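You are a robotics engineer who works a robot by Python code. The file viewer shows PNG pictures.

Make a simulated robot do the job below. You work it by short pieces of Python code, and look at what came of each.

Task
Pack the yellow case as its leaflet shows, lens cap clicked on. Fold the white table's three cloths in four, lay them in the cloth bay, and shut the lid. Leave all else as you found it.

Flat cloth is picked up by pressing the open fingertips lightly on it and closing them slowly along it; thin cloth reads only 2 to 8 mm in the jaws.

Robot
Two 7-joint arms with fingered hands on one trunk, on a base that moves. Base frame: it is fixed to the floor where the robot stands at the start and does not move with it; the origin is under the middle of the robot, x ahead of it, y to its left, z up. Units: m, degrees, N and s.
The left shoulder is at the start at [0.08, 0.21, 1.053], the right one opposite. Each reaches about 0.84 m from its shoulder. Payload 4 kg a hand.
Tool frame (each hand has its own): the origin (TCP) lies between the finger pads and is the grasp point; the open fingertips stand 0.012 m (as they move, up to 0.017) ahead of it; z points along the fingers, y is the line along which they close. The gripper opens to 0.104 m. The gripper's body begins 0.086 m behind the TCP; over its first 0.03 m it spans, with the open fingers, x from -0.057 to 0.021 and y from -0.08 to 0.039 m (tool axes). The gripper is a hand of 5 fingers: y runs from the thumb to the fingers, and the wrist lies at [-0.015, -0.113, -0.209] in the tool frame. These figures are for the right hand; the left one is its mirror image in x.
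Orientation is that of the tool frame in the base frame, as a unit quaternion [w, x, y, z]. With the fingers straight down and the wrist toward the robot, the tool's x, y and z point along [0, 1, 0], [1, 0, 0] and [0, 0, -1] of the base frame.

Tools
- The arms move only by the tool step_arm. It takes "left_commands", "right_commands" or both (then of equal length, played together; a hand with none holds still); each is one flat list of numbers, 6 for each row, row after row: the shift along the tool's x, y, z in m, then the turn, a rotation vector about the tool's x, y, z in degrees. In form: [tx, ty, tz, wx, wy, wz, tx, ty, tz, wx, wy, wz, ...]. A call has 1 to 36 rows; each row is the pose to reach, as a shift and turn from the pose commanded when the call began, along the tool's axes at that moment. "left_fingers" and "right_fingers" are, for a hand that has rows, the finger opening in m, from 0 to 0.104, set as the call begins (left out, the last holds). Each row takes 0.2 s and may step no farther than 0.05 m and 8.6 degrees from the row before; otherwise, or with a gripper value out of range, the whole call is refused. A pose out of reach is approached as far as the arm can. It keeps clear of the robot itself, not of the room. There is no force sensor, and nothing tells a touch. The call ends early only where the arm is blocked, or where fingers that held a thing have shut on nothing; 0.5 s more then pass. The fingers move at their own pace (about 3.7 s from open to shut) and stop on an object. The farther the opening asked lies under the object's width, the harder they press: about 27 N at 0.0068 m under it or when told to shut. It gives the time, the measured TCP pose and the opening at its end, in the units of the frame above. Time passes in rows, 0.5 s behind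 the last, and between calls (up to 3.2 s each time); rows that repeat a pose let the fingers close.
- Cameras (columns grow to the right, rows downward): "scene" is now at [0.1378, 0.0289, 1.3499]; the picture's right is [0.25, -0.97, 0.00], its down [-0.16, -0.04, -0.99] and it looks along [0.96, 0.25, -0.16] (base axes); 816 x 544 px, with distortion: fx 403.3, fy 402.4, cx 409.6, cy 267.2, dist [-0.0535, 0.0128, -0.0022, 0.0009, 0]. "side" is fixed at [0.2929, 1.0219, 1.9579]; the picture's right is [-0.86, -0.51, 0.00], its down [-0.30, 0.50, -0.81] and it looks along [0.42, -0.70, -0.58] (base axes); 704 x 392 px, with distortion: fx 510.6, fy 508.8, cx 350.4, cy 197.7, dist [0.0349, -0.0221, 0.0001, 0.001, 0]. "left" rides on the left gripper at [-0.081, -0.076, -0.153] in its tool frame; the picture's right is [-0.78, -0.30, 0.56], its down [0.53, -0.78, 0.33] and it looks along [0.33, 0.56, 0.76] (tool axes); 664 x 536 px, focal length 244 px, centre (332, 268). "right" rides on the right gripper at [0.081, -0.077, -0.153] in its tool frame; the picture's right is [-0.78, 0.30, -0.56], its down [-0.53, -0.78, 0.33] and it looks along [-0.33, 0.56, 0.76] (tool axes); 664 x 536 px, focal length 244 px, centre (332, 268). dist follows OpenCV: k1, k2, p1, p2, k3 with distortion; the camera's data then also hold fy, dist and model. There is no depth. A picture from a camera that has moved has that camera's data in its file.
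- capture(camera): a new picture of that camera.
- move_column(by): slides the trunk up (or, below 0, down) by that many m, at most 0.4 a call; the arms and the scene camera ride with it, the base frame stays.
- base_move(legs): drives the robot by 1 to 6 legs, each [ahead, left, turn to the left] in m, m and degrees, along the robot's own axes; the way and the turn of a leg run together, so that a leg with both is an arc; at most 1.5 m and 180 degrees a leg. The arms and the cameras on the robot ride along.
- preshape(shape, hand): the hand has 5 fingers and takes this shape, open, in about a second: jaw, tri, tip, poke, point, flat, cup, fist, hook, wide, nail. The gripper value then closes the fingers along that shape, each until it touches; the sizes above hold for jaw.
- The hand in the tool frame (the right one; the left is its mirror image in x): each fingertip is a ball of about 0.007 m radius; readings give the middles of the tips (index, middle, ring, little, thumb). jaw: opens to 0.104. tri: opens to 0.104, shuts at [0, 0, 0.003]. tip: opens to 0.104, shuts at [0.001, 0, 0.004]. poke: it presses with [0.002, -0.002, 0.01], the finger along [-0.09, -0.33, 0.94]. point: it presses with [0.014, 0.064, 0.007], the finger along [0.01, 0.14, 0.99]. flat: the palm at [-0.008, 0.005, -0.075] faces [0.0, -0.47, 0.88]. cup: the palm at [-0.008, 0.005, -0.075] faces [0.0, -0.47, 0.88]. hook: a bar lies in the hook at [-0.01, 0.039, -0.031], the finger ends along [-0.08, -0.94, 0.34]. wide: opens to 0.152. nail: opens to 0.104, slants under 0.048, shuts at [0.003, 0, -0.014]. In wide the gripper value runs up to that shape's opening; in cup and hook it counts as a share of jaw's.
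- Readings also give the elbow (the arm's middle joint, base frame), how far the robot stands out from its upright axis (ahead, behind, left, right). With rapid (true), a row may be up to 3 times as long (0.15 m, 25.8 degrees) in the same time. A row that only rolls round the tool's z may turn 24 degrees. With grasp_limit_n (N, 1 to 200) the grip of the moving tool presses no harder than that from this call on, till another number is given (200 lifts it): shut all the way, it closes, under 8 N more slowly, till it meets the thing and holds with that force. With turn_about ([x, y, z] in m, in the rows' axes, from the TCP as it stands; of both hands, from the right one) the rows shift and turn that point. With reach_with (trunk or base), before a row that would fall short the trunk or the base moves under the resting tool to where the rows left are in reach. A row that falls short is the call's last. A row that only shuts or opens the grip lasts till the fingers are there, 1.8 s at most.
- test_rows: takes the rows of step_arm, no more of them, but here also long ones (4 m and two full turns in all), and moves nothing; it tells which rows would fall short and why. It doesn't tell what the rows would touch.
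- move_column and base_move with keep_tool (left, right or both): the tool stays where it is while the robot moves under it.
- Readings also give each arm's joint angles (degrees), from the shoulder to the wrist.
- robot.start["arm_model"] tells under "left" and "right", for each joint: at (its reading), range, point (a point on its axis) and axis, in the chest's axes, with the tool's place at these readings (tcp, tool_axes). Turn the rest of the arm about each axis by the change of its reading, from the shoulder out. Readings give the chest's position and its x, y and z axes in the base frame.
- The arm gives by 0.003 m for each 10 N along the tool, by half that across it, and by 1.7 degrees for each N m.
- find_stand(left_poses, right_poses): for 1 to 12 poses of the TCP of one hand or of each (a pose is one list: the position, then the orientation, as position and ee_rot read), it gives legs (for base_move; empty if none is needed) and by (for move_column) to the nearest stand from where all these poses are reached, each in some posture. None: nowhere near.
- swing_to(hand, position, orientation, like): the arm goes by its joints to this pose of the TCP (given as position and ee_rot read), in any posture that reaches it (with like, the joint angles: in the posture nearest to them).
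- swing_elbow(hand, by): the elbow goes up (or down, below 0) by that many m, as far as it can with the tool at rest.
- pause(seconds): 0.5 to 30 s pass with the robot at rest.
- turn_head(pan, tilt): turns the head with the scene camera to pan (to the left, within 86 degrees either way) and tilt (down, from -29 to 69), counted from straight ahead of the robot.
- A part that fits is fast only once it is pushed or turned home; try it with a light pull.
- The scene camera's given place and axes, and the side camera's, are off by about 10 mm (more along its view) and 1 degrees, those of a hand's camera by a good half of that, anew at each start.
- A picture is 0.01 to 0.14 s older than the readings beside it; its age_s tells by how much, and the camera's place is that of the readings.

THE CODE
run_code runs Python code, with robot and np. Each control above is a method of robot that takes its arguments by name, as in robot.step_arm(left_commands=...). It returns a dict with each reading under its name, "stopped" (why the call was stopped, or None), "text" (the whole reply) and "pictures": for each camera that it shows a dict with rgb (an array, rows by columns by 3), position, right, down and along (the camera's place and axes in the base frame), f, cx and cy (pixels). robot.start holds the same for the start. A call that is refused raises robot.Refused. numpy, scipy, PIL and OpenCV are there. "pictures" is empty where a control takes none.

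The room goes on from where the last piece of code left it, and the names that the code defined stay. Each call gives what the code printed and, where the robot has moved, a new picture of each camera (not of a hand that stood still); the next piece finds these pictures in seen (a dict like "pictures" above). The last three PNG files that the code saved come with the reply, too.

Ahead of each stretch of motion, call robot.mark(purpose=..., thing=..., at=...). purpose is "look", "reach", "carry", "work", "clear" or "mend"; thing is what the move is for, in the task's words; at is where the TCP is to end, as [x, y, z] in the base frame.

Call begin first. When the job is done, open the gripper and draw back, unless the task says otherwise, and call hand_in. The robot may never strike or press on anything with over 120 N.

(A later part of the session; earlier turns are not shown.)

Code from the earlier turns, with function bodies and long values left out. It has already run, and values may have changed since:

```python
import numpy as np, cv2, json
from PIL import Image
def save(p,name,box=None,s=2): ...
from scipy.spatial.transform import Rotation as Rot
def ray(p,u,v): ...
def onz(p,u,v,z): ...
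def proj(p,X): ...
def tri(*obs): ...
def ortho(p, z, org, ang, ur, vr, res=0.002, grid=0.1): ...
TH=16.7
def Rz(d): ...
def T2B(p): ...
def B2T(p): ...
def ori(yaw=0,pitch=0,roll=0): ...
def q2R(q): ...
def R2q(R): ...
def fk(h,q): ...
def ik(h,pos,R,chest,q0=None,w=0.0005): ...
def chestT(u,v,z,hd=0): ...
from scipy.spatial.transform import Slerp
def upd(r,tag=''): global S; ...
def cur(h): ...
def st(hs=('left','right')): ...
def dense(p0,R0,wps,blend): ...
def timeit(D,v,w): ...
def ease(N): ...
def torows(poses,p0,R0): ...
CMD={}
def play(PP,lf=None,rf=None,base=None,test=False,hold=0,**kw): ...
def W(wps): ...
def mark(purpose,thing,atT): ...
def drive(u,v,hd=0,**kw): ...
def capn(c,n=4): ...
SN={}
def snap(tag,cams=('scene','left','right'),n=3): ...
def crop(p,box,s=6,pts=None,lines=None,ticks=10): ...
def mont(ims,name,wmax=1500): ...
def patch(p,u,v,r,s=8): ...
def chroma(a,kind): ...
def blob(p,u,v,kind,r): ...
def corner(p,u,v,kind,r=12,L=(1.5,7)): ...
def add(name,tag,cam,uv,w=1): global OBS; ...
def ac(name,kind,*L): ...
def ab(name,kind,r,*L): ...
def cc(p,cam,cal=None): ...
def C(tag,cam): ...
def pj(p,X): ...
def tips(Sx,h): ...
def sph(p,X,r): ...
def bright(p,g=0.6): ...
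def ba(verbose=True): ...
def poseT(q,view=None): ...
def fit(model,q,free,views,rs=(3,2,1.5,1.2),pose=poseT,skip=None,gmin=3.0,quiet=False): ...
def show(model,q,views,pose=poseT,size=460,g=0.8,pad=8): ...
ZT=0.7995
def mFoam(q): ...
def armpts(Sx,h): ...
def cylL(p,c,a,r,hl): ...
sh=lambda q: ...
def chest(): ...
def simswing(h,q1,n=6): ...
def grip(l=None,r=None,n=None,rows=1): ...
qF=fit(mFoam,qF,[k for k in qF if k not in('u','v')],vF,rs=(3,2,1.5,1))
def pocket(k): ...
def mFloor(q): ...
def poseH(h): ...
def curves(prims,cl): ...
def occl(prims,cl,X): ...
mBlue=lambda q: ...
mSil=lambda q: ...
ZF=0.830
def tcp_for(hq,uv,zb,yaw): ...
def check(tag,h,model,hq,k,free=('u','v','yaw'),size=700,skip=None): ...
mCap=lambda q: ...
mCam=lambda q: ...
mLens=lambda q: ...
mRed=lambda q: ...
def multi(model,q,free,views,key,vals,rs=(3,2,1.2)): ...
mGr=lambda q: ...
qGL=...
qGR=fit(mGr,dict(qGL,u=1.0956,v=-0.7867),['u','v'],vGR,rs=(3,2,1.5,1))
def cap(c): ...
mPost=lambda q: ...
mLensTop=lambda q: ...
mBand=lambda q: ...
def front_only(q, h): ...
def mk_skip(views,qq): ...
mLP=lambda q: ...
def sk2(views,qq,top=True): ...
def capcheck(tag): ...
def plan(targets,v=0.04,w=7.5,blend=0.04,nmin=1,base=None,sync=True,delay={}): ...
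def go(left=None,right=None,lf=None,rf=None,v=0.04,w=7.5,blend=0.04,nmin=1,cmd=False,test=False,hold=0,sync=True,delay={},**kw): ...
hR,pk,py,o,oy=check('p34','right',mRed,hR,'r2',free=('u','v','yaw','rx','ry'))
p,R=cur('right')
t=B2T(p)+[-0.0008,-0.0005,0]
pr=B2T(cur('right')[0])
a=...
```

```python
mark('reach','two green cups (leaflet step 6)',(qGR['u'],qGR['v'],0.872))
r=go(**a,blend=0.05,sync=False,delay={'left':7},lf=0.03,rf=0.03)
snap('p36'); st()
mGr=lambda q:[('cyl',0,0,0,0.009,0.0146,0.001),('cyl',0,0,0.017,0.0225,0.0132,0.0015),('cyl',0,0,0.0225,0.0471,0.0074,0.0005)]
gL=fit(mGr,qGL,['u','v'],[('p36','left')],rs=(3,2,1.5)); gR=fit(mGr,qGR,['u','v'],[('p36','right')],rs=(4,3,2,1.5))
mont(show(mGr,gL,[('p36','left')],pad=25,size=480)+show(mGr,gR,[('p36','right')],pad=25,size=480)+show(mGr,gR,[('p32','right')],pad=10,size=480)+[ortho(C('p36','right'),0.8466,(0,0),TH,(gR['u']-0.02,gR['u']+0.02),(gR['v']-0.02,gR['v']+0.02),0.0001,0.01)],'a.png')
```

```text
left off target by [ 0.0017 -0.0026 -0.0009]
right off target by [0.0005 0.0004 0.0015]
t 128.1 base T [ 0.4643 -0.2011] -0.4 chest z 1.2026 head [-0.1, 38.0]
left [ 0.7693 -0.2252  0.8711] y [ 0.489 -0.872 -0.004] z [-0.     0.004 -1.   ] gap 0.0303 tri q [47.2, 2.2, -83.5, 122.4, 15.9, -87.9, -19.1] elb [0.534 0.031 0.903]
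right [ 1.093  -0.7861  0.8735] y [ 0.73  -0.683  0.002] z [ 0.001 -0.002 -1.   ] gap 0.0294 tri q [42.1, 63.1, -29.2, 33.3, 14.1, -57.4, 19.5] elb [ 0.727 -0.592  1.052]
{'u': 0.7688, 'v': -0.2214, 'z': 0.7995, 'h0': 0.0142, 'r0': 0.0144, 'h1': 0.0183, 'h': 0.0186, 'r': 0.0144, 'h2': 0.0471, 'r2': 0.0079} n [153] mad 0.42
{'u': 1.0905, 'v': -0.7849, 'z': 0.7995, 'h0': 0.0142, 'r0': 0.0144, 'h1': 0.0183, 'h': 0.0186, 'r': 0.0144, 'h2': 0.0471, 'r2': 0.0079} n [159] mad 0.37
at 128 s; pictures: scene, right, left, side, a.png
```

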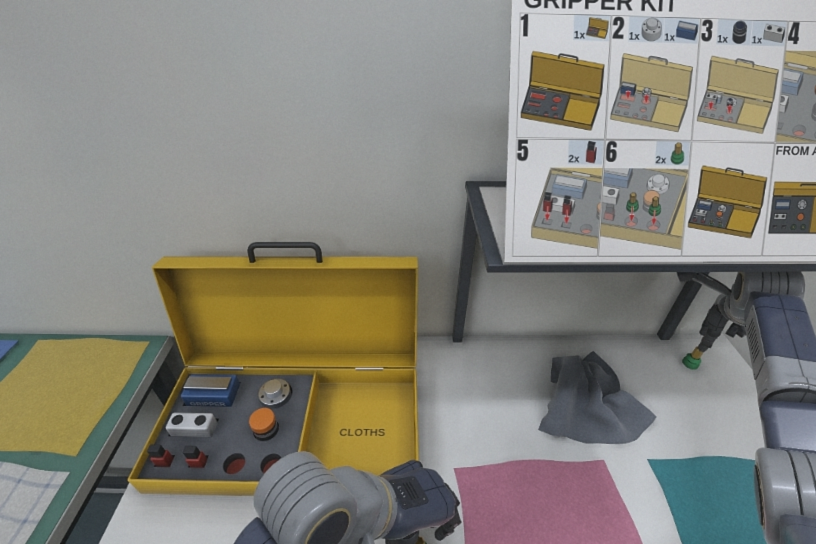

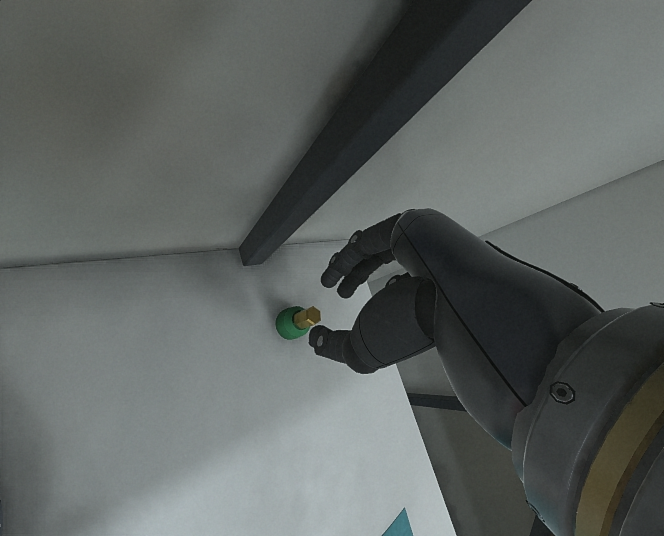

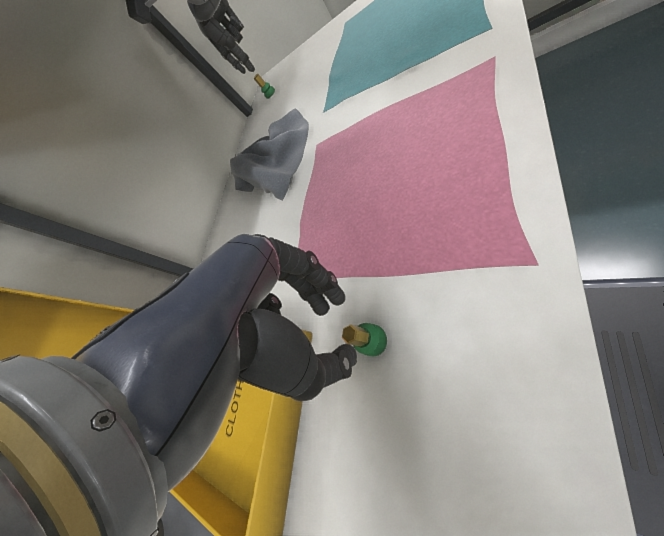

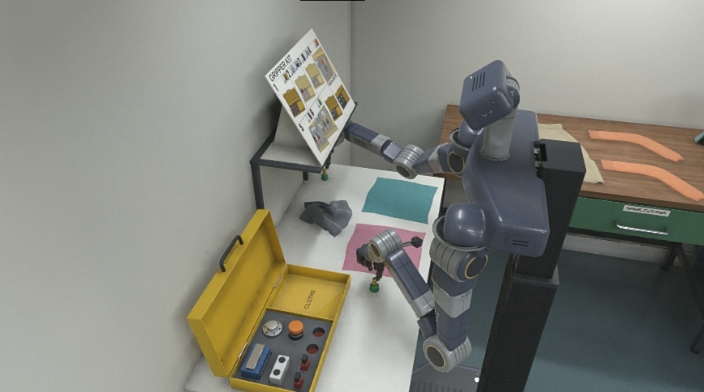

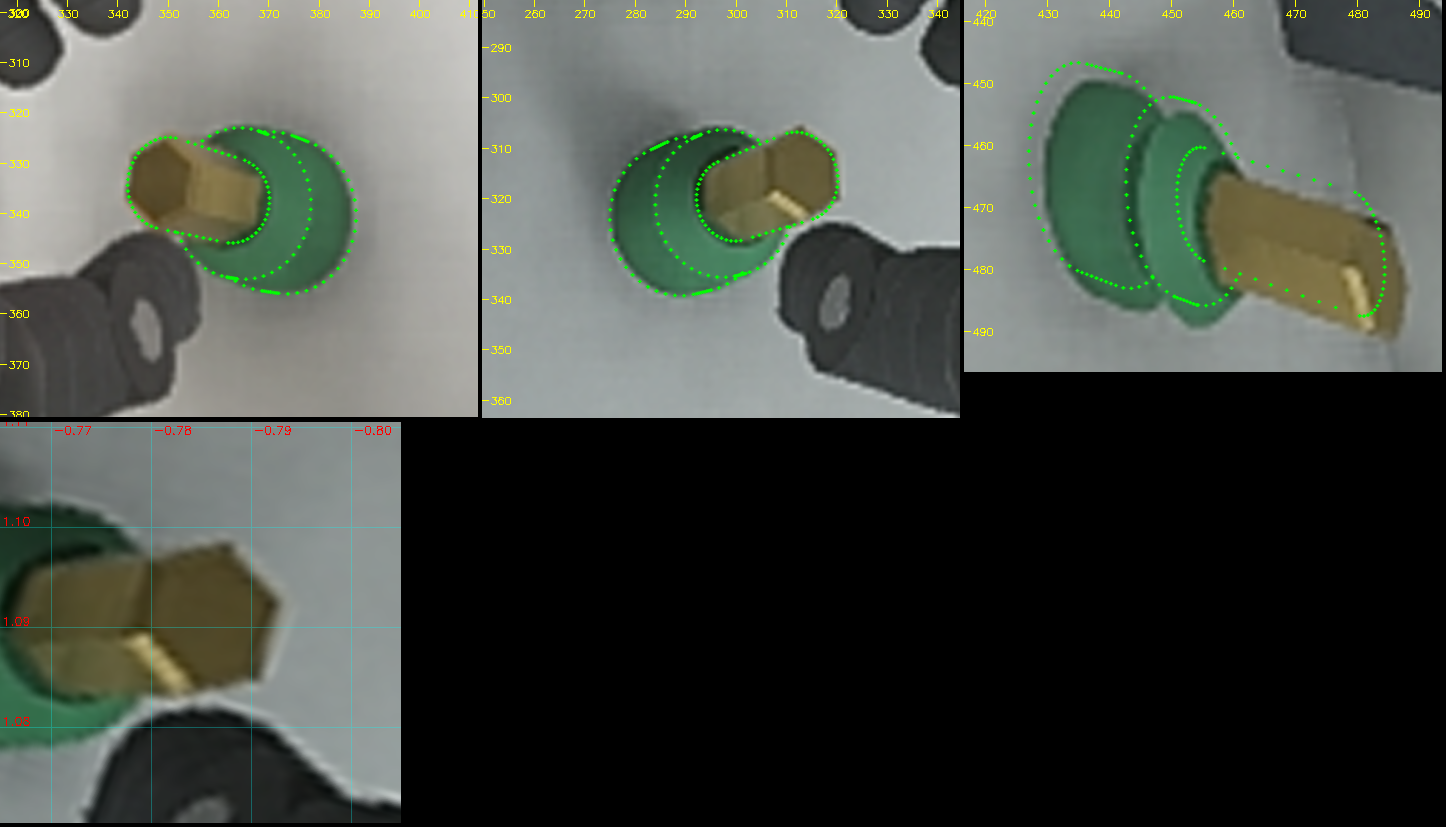

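```python
mark('reach','two green cups (leaflet step 6)',(gR['u'],gR['v'],0.8435))
r=go(left=[((gL['u'],gL['v'],0.862),ori(-61)),((gL['u'],gL['v'],0.8435),ori(-61))],right=[((gR['u'],gR['v'],0.862),ori(-46)),((gR['u'],gR['v'],0.8435),ori(-46))],v=0.012,blend=0.004)
grip(0,0,7); snap('p37',('left','right'))
zl=ZT-B2T(cur('left')[0])[2]; zr=ZT-B2T(cur('right')[0])[2]
hGL=fit(mGr,dict(gL,u=0,v=0,z=zl,yaw=0,rx=0,ry=0),['u','v','rx','ry'],[('p37','left')],pose=poseH('left'),rs=(3,2,1.5,1))
hGR=fit(mGr,dict(gR,u=0,v=0,z=zr,yaw=0,rx=0,ry=0),['u','v','rx','ry'],[('p37','right')],pose=poseH('right'),rs=(3,2,1.5,1))
mont(show(mGr,hGL,[('p37','left')],poseH('left'),size=600,pad=25)+show(mGr,hGR,[('p37','right')],poseH('right'),size=600,pad=25),'a.png')
```

```text
left gap 0.0066 [[-0.0089, 0.0076, 0.0045], [0.0096, 0.011, 0.0033], [-0.0005, -0.0126, 0.0031]] [ 0.7683 -0.2192  0.8433]
right gap 0.009 [[0.0091, 0.011, 0.0044], [-0.0088, 0.0109, 0.0028], [0.0003, -0.0098, 0.0024]] [ 1.0904 -0.7846  0.8428]
{'u': 0.0023, 'v': -0.0001, 'z': np.float64(-0.0438), 'h0': 0.0142, 'r0': 0.0144, 'h1': 0.0183, 'h': 0.0186, 'r': 0.0144, 'h2': 0.0471, 'r2': 0.0079, 'yaw': 0, 'rx': -2.46, 'ry': -4.28} n [111] mad 0.23
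{'u': -0.0002, 'v': -0.0005, 'z': np.float64(-0.0433), 'h0': 0.0142, 'r0': 0.0144, 'h1': 0.0183, 'h': 0.0186, 'r': 0.0144, 'h2': 0.0471, 'r2': 0.0079, 'yaw': 0, 'rx': 0.82, 'ry': 2.75} n [112] mad 0.39
at 132 s; pictures: scene, right, left, side, a.png
```

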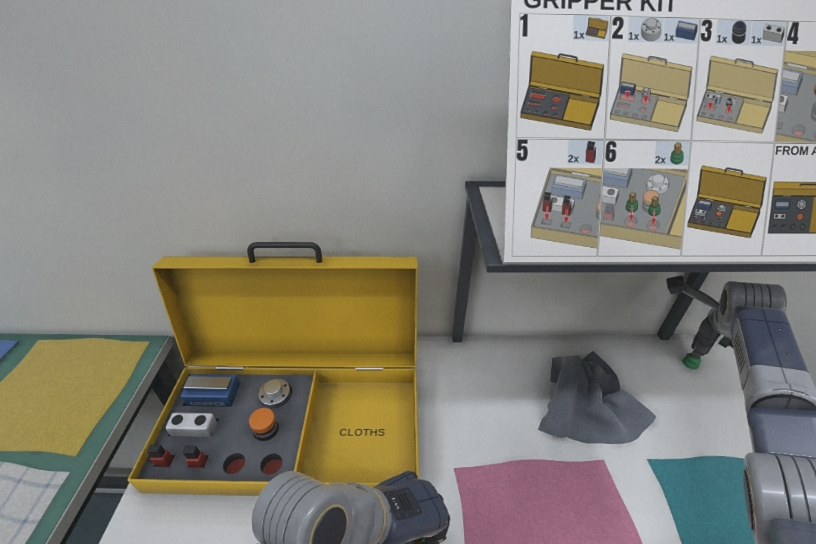

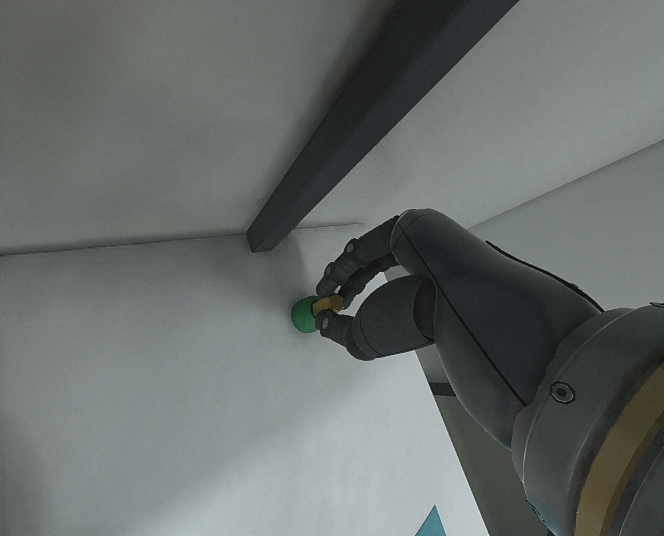

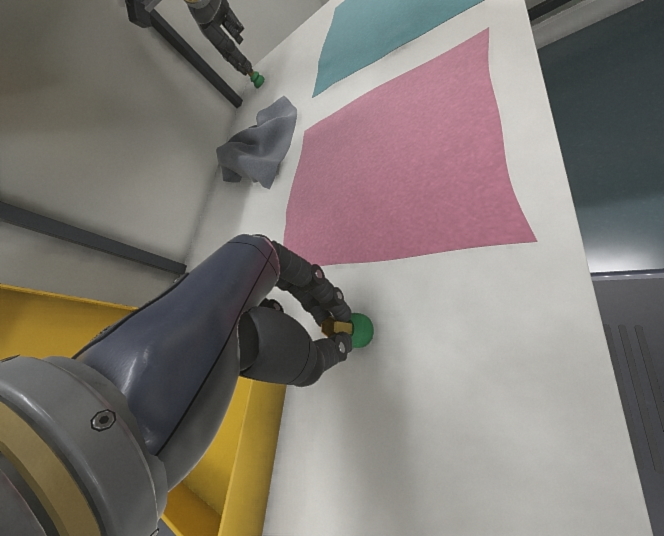

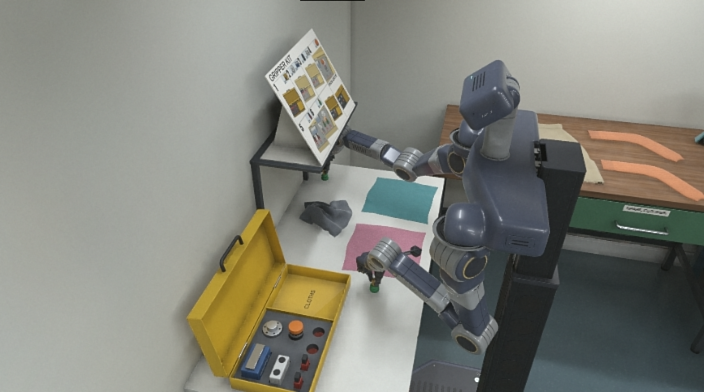

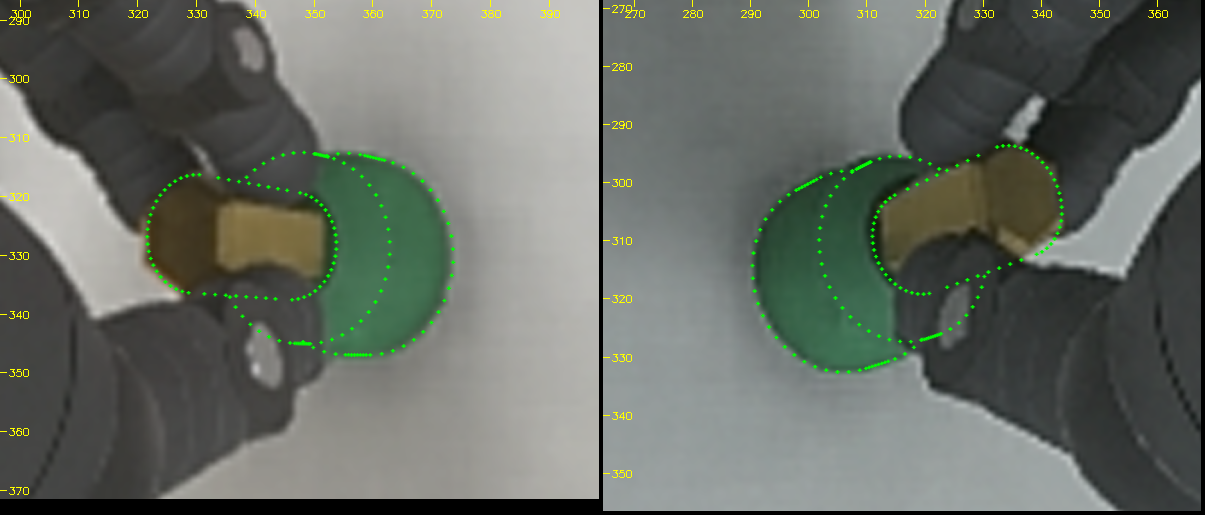

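```python
yl=-10; t=tcp_for(hGL,pocket('g1'),ZF+0.012,yl)
pl=B2T(cur('left')[0]); pr=B2T(cur('right')[0])
mark('carry','green cups',t-[0,0,0.03])
a=dict(left=[(pl+[0,0,0.055],ori(-61),0.02),((0.85,-0.07,0.905),ori(-35)),(t+[0,0,0.02],ori(yl)),(t,ori(yl),0.012)],right=[(pr+[0,0,0.048],ori(-46),0.02),((0.97,-0.68,0.895),ori(-32)),((0.88,-0.40,0.905),ori(-15))])
r=go(**a,blend=0.03,v=0.035)
snap('p38'); st()
hGL=fit(mGr,hGL,['u','v','z','rx','ry'],[('p38','left'),('p38','scene')],pose=poseH('left'),rs=(4,3,2,1.5,1))
hGR=fit(mGr,hGR,['u','v','z','rx','ry'],[('p38','right'),('p38','scene')],pose=poseH('right'),rs=(4,3,2,1.5,1))
mont(show(mGr,hGL,[('p38','left'),('p38','scene')],poseH('left'),size=500,pad=15)+show(mGr,hGR,[('p38','right'),('p38','scene')],poseH('right'),size=500,pad=15),'a.png',1100)
```

```text
left off target by [ 0.0004  0.0019 -0.002 ]
t 136.5 base T [ 0.4643 -0.2011] -0.4 chest z 1.202 head [-0.1, 38.0]
left [0.8795 0.0623 0.8838] y [ 0.985 -0.175  0.001] z [-0.    -0.007 -1.   ] gap 0.006 tri q [73.7, 10.3, -56.8, 119.9, 23.3, -90.0, -16.9] elb [0.538 0.057 0.905]
right [ 0.8803 -0.3997  0.9061] y [ 0.965 -0.263 -0.003] z [-0.003  0.001 -1.   ] gap 0.0084 tri q [44.7, 11.1, -55.1, 125.0, -7.1, -98.1, 24.5] elb [ 0.562 -0.454  0.906]
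{'u': -0.0006, 'v': 0.0002, 'z': -0.0378, 'h0': 0.0142, 'r0': 0.0144, 'h1': 0.0183, 'h': 0.0186, 'r': 0.0144, 'h2': 0.0471, 'r2': 0.0079, 'yaw': 0, 'rx': 2.16, 'ry': -4.7} n [128, 124] mad 0.1
{'u': -0.0003, 'v': 0.0002, 'z': -0.0401, 'h0': 0.0142, 'r0': 0.0144, 'h1': 0.0183, 'h': 0.0186, 'r': 0.0144, 'h2': 0.0471, 'r2': 0.0079, 'yaw': 0, 'rx': -2.12, 'ry': -0.75} n [125, 97] mad 0.23
at 137 s; pictures: scene, right, left, side, a.png
```

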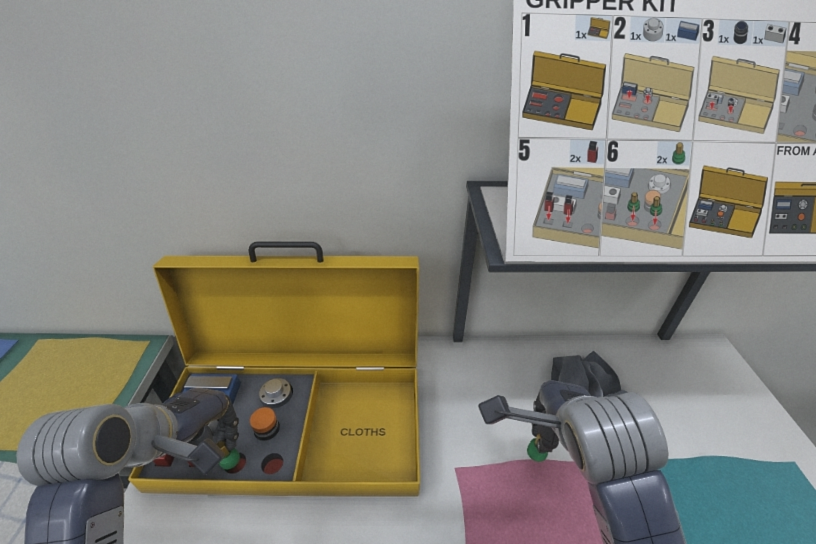

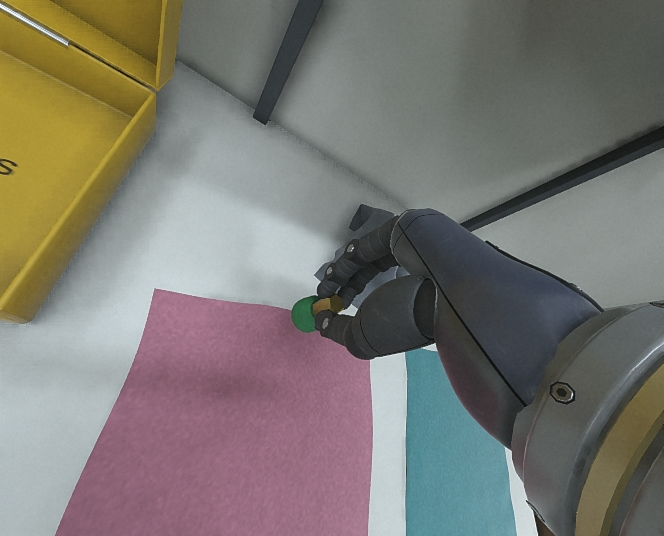

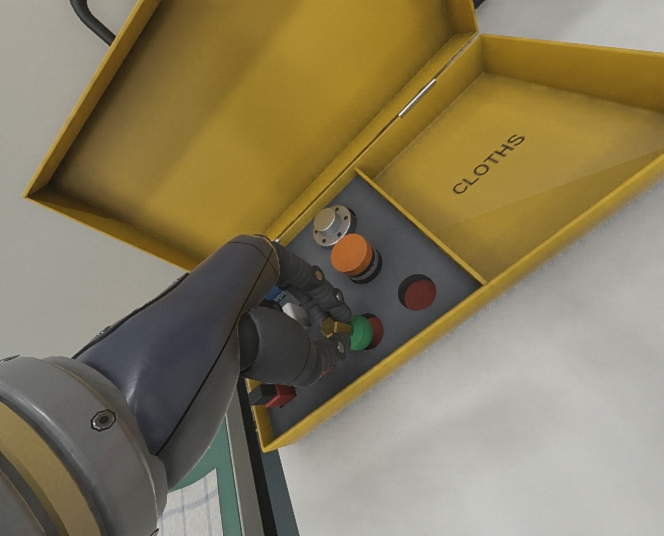

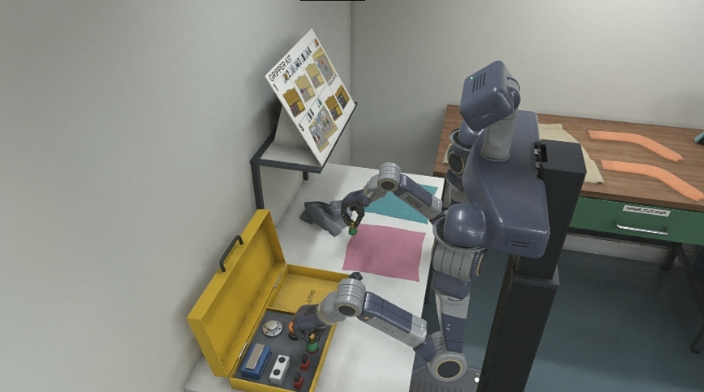

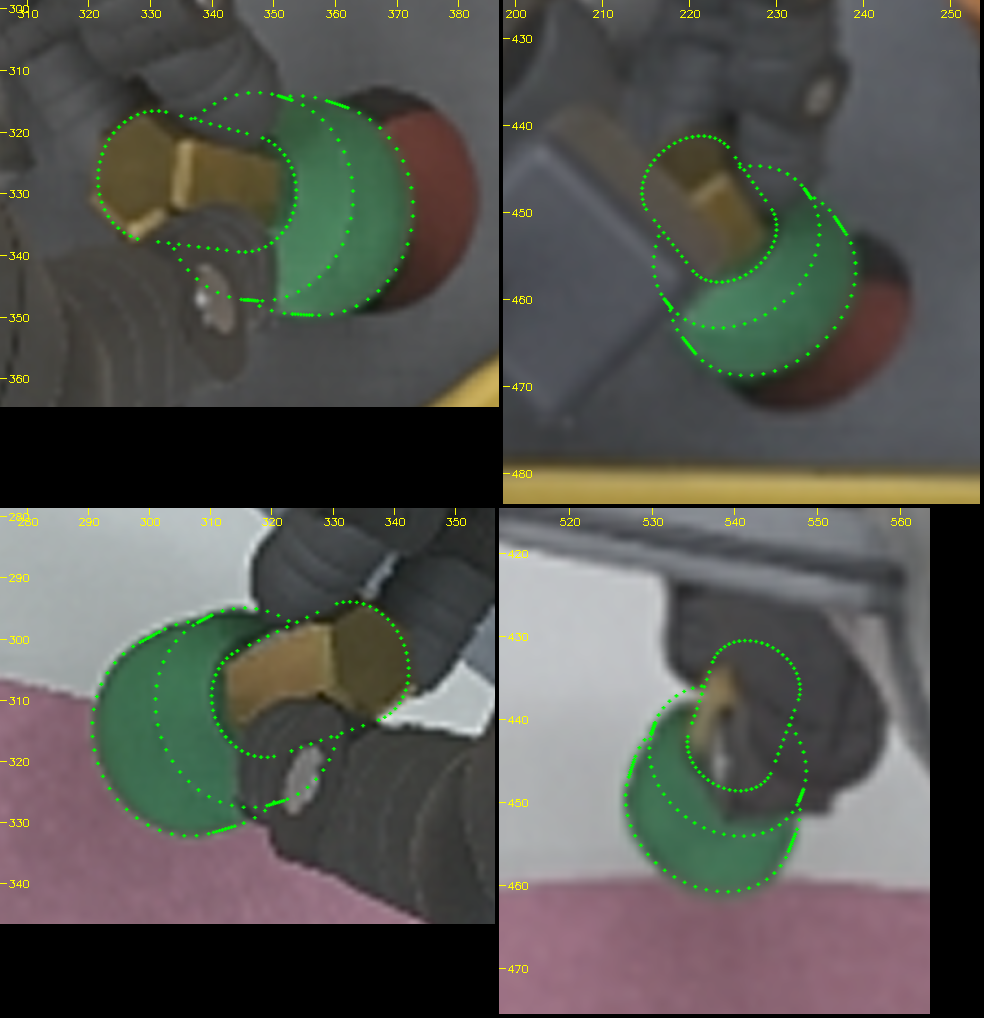

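```python
hGL['z']=-0.0435; hGR['z']=-0.0430
hGL=fit(mGr,dict(hGL,u=0.002,v=0,rx=-1,ry=-3),['u','v','rx','ry'],[('p38','left'),('p38','scene')],pose=poseH('left'),rs=(3,2,1.5,1))
hGR=fit(mGr,dict(hGR,u=0,v=0,rx=0,ry=1),['u','v','rx','ry'],[('p38','right'),('p38','scene')],pose=poseH('right'),rs=(3,2,1.5,1))
hGL2,pk,py,o,oy=check('p38','left',mGr,hGL,'g1',free=('u','v','rx','ry'))
v=('p38','scene'); f=fit(mFoam,qF,['u','v','yaw'],[v],rs=(3,2,1.2),quiet=True); k=fit(mGr,hGL,['u','v'],[v],pose=poseH('left'),rs=(2,1.5,1),quiet=True)
print('scene: obj',B2T(poseH('left')(k,v)[1]),'pocket',pocket('g1')+[f['u']-0.95,f['v']-0.08,0])
```

```text
{'u': 0.0009, 'v': 0.0022, 'z': -0.0435, 'h0': 0.0142, 'r0': 0.0144, 'h1': 0.0183, 'h': 0.0186, 'r': 0.0144, 'h2': 0.0471, 'r2': 0.0079, 'yaw': 0, 'rx': 1.5, 'ry': -2.44} n [126, 125] mad 0.15
{'u': 0.0005, 'v': -0.0002, 'z': -0.043, 'h0': 0.0142, 'r0': 0.0144, 'h1': 0.0183, 'h': 0.0186, 'r': 0.0144, 'h2': 0.0471, 'r2': 0.0079, 'yaw': 0, 'rx': -0.7, 'ry': 0.8} n [127, 98] mad 0.22
in hand {'u': 0.0009, 'v': 0.002, 'z': -0.0435, 'yaw': 0, 'rx': 0.2145, 'ry': -3.418} 
object [0.8807 0.0638 0.8403] yaw -10.03 pocket [0.8813 0.0595 0.83  ] yaw 0.04 shift mm [ 0.6 -4.2]
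scene: obj [0.8811 0.0643 0.8403] pocket [0.8814 0.0595 0.83  ]
at 137 s; pictures: a.png
```

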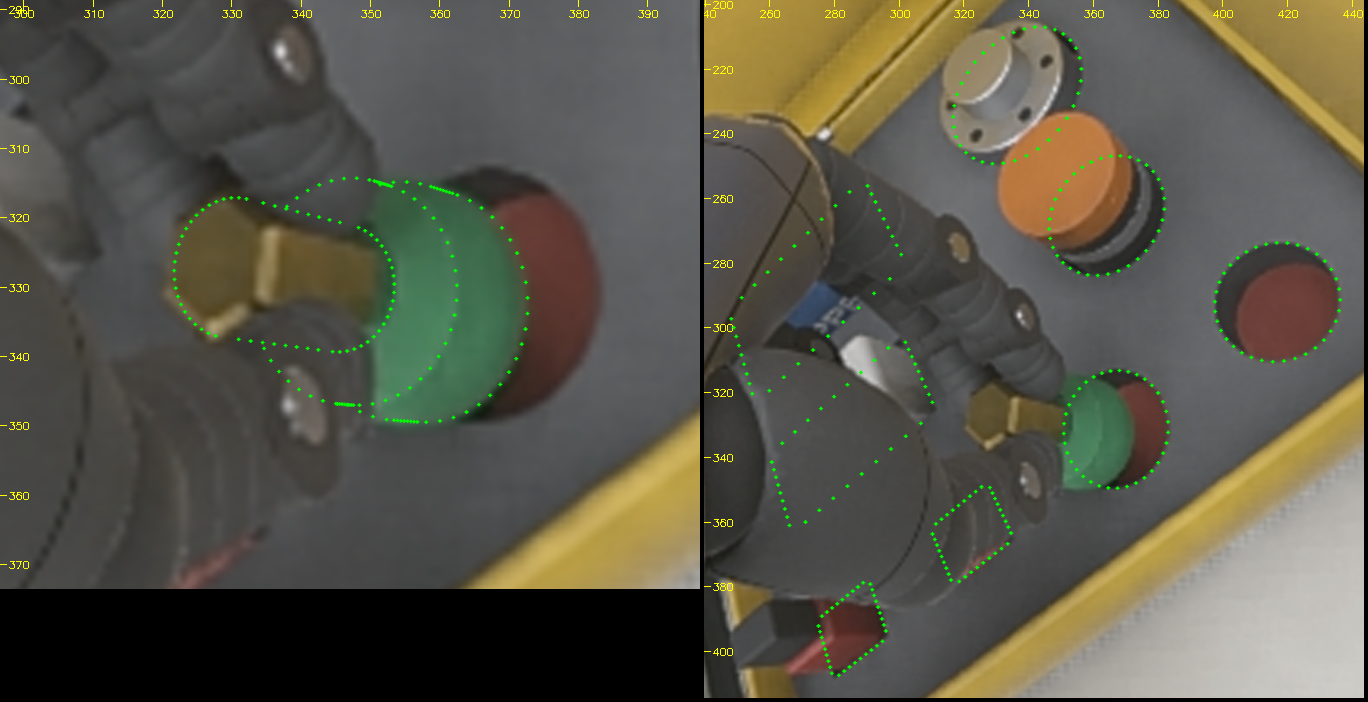

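```python
hGL=hGL2; p,R=cur('left'); t=B2T(p)+[0.0008,-0.0042,0]
r=go(left=[((t[0],t[1],0.8795),R),((t[0],t[1],0.8545),R)],v=0.006,blend=0.002)
snap('p39',('left','scene')); st(['left'])
mont(show(mGr,hGL,[('p39','left'),('p39','scene')],poseH('left'),pad=20,size=550),'a.png')
```

```text
left off target by [ 0.0003 -0.0015  0.0004]
t 138.8 base T [ 0.4643 -0.2011] -0.4 chest z 1.202 head [-0.1, 38.0]
left [0.8806 0.0566 0.8549] y [ 0.985 -0.175  0.001] z [-0.    -0.007 -1.   ] gap 0.006 tri q [75.2, 3.2, -56.8, 117.2, 19.1, -85.2, -23.0] elb [0.527 0.02  0.902]
at 139 s; pictures: scene, left, side, a.png
```

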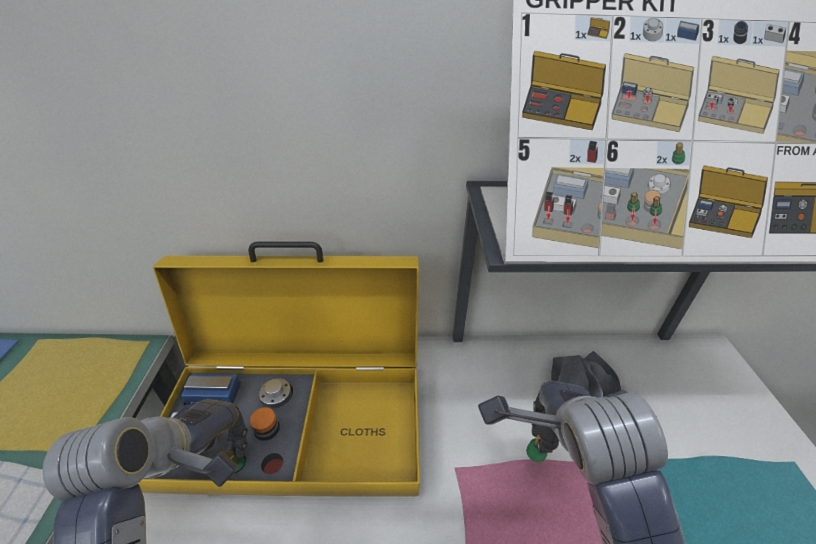

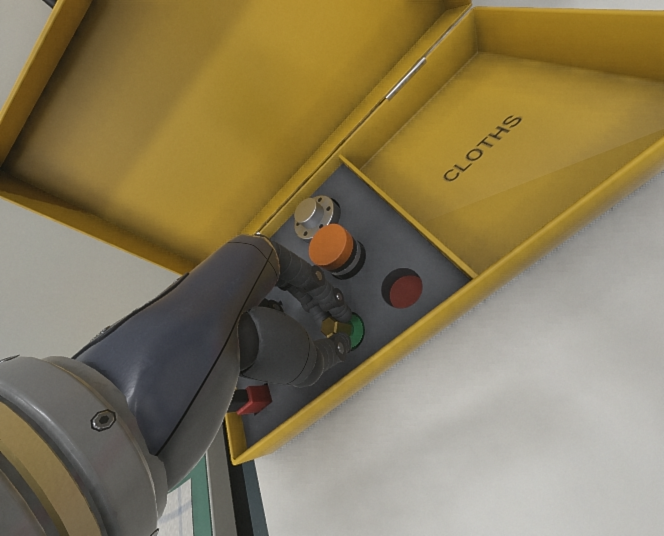

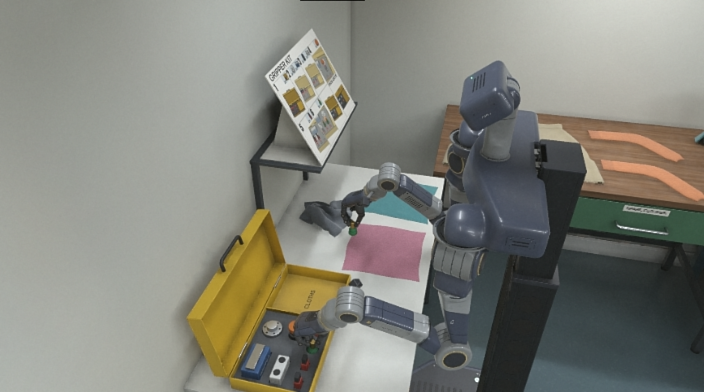

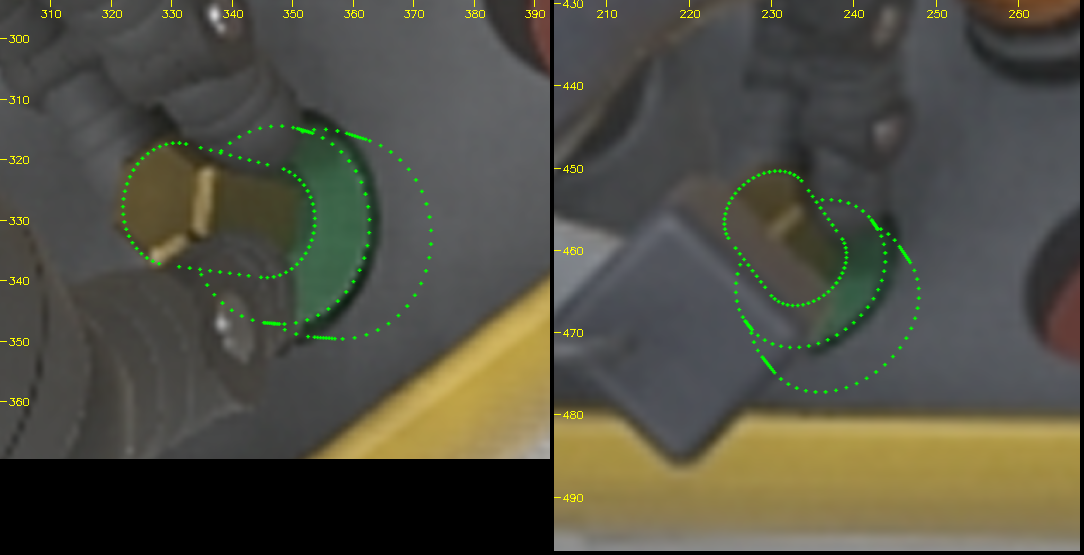

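```python
mark('clear','first green cup',(0.88,0.057,0.90))
grip(l=0.023)
yr=-12; t=tcp_for(hGR,pocket('g2'),ZF+0.012,yr); pl=B2T(cur('left')[0])
mark('carry','second green cup',t-[0,0,0.03])
a=dict(left=[(pl+[0,0,0.05],ori(-10),0.02),((0.86,0.21,0.91),ori(-35))],right=[(t+[0,0,0.022],ori(yr)),(t,ori(yr),0.012)])
r=go(**a,blend=0.02,v=0.035,sync=False)
snap('p40'); st()
hGR,pk,py,o,oy=check('p40','right',mGr,hGR,'g2',free=('u','v','rx','ry'))
x=fit(mGr,hGR,['u','v','z','rx','ry'],[('p40','right'),('p40','left')],pose=poseH('right'),rs=(2,1.5,1))
```

```text
left gap 0.0216 [[-0.0096, 0.0185, 0.0035], [0.0094, 0.0175, 0.0039], [0.0001, -0.0197, 0.0034]] [0.8806 0.0566 0.8551]
t 144.6 base T [ 0.4643 -0.2011] -0.4 chest z 1.2031 head [-0.1, 38.0]
left [0.8592 0.2095 0.9098] y [ 0.82  -0.573  0.   ] z [ 0.  0. -1.] gap 0.0216 tri q [81.9, 35.3, -43.2, 97.1, 60.9, -100.8, -51.7] elb [0.552 0.173 0.95 ]
right [0.8802 0.0015 0.8857] y [ 0.979 -0.204  0.001] z [ 0.001 -0.002 -1.   ] gap 0.0078 tri q [-37.9, 53.2, -48.4, 64.7, -0.2, -102.4, 84.7] elb [ 0.734 -0.279  1.013]
in hand {'u': 0.0, 'v': 0.0002, 'z': -0.043, 'yaw': 0, 'rx': -1.056, 'ry': 0.9669} 
object [0.8803 0.0017 0.8427] yaw -11.76 pocket [0.8812 0.0024 0.83  ] yaw 0.01 shift mm [0.9 0.7]
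{'u': 0.0001, 'v': 0.0005, 'z': -0.0428, 'h0': 0.0142, 'r0': 0.0144, 'h1': 0.0183, 'h': 0.0186, 'r': 0.0144, 'h2': 0.0471, 'r2': 0.0079, 'yaw': 0, 'rx': -1.0, 'ry': 0.59} n [126, 147] mad 0.17
at 145 s; pictures: scene, right, left, side, a.png
```

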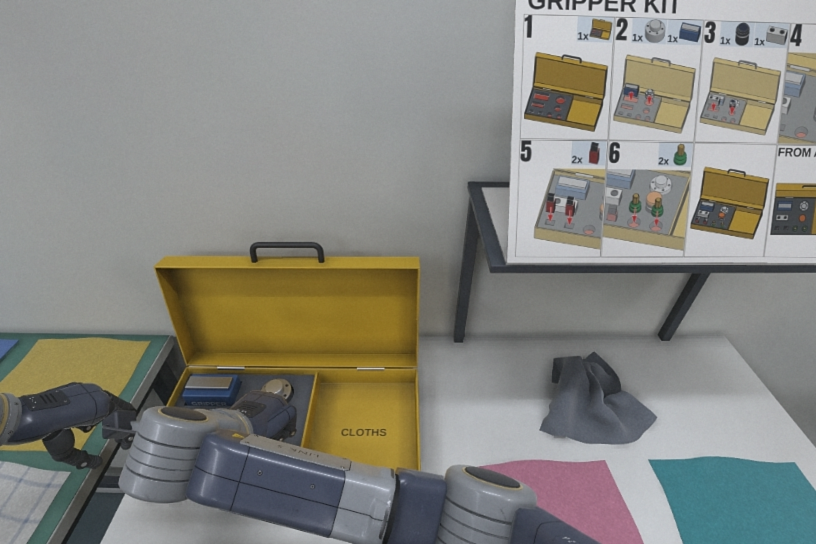

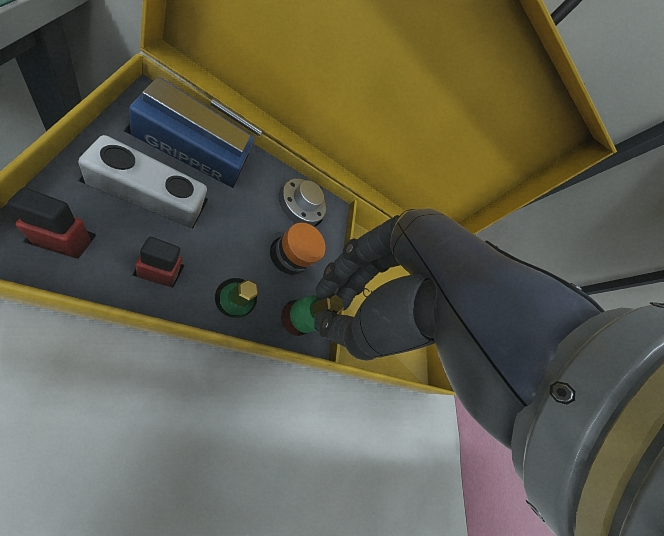

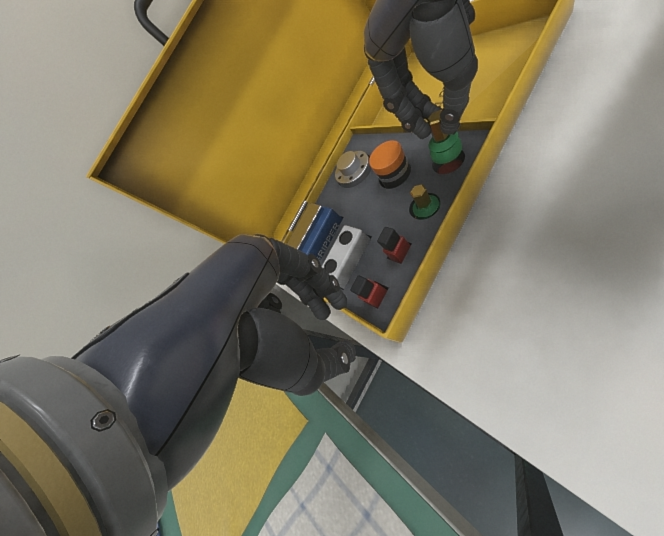

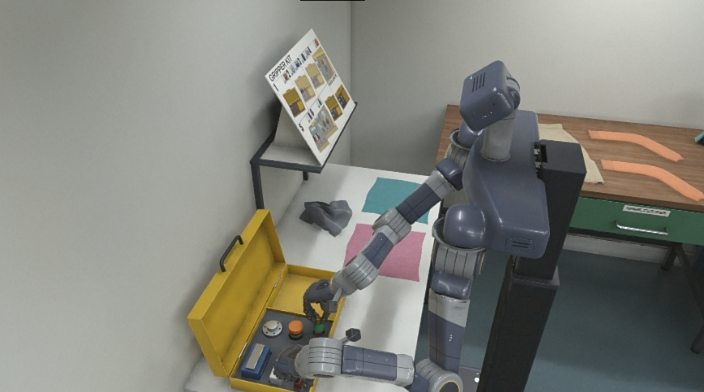

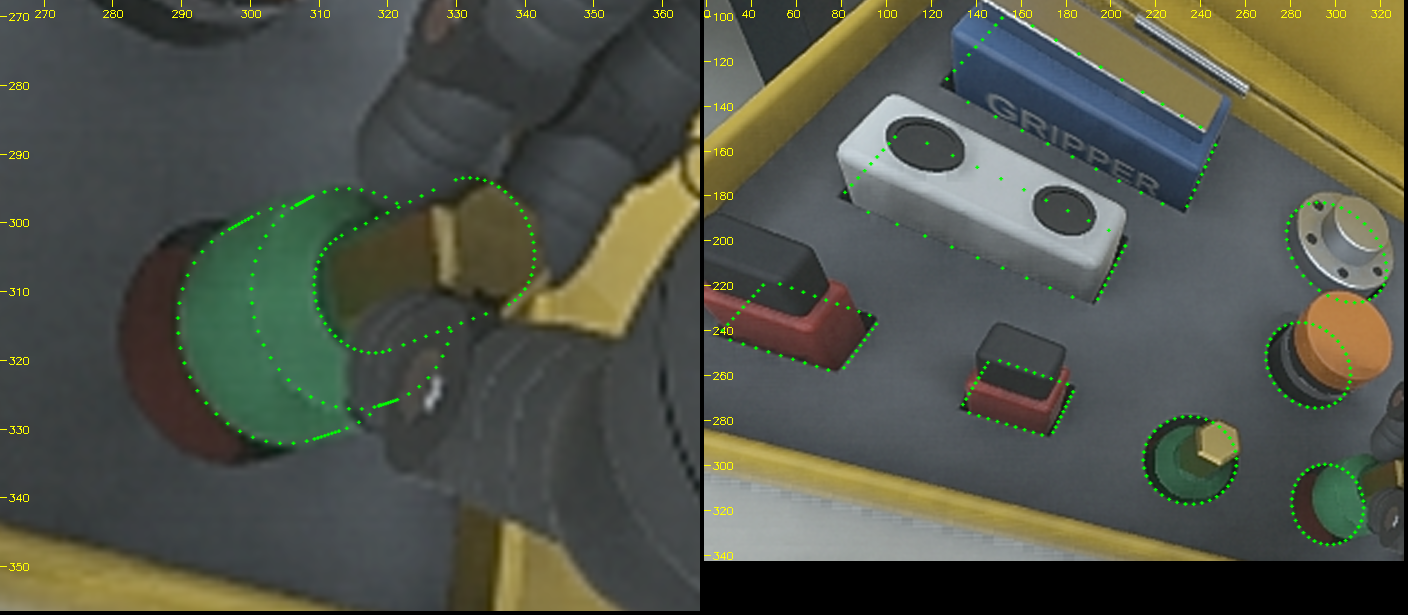

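```python
p,R=cur('right'); t=B2T(p)+[0.0009,0.0007,0]
r=go(right=[((t[0],t[1],0.879),R),((t[0],t[1],0.8535),R)],v=0.007,blend=0.002)
snap('p41',('right','left'))
x=fit(mGr,hGR,['u','v','z'],[('p41','right'),('p41','left')],pose=poseH('right'),rs=(2,1.5,1),skip={v:(lambda a,X:X[:,2]<0.02) for v in [('p41','left'),('p41','right')]})
if abs(x['z']-hGR['z'])<0.003:
    mark('clear','second green cup',(t[0],t[1],0.90)); grip(r=0.024)
snap('p42')
mont([crop(bright(SN['p42']['left']),(280,90,500,330),4)],'a.png')
Image.fromarray(ortho(C('p36','scene'),0.80,(0,0),TH,(0.6,1.2),(-0.95,0.05),0.0007,0.05)).save('b.png')
```

```text
{'u': -0.0002, 'v': 0.0007, 'z': -0.0424, 'h0': 0.0142, 'r0': 0.0144, 'h1': 0.0183, 'h': 0.0186, 'r': 0.0144, 'h2': 0.0471, 'r2': 0.0079, 'yaw': 0, 'rx': -1.06, 'ry': 0.97} n [69, 66] mad 0.18
right gap 0.024 [[0.0095, 0.019, 0.0046], [-0.0078, 0.0194, 0.0041], [-0.0002, -0.0209, 0.0034]] [0.8809 0.0025 0.8538]
at 148 s; pictures: scene, right, side, a.png, b.png
```

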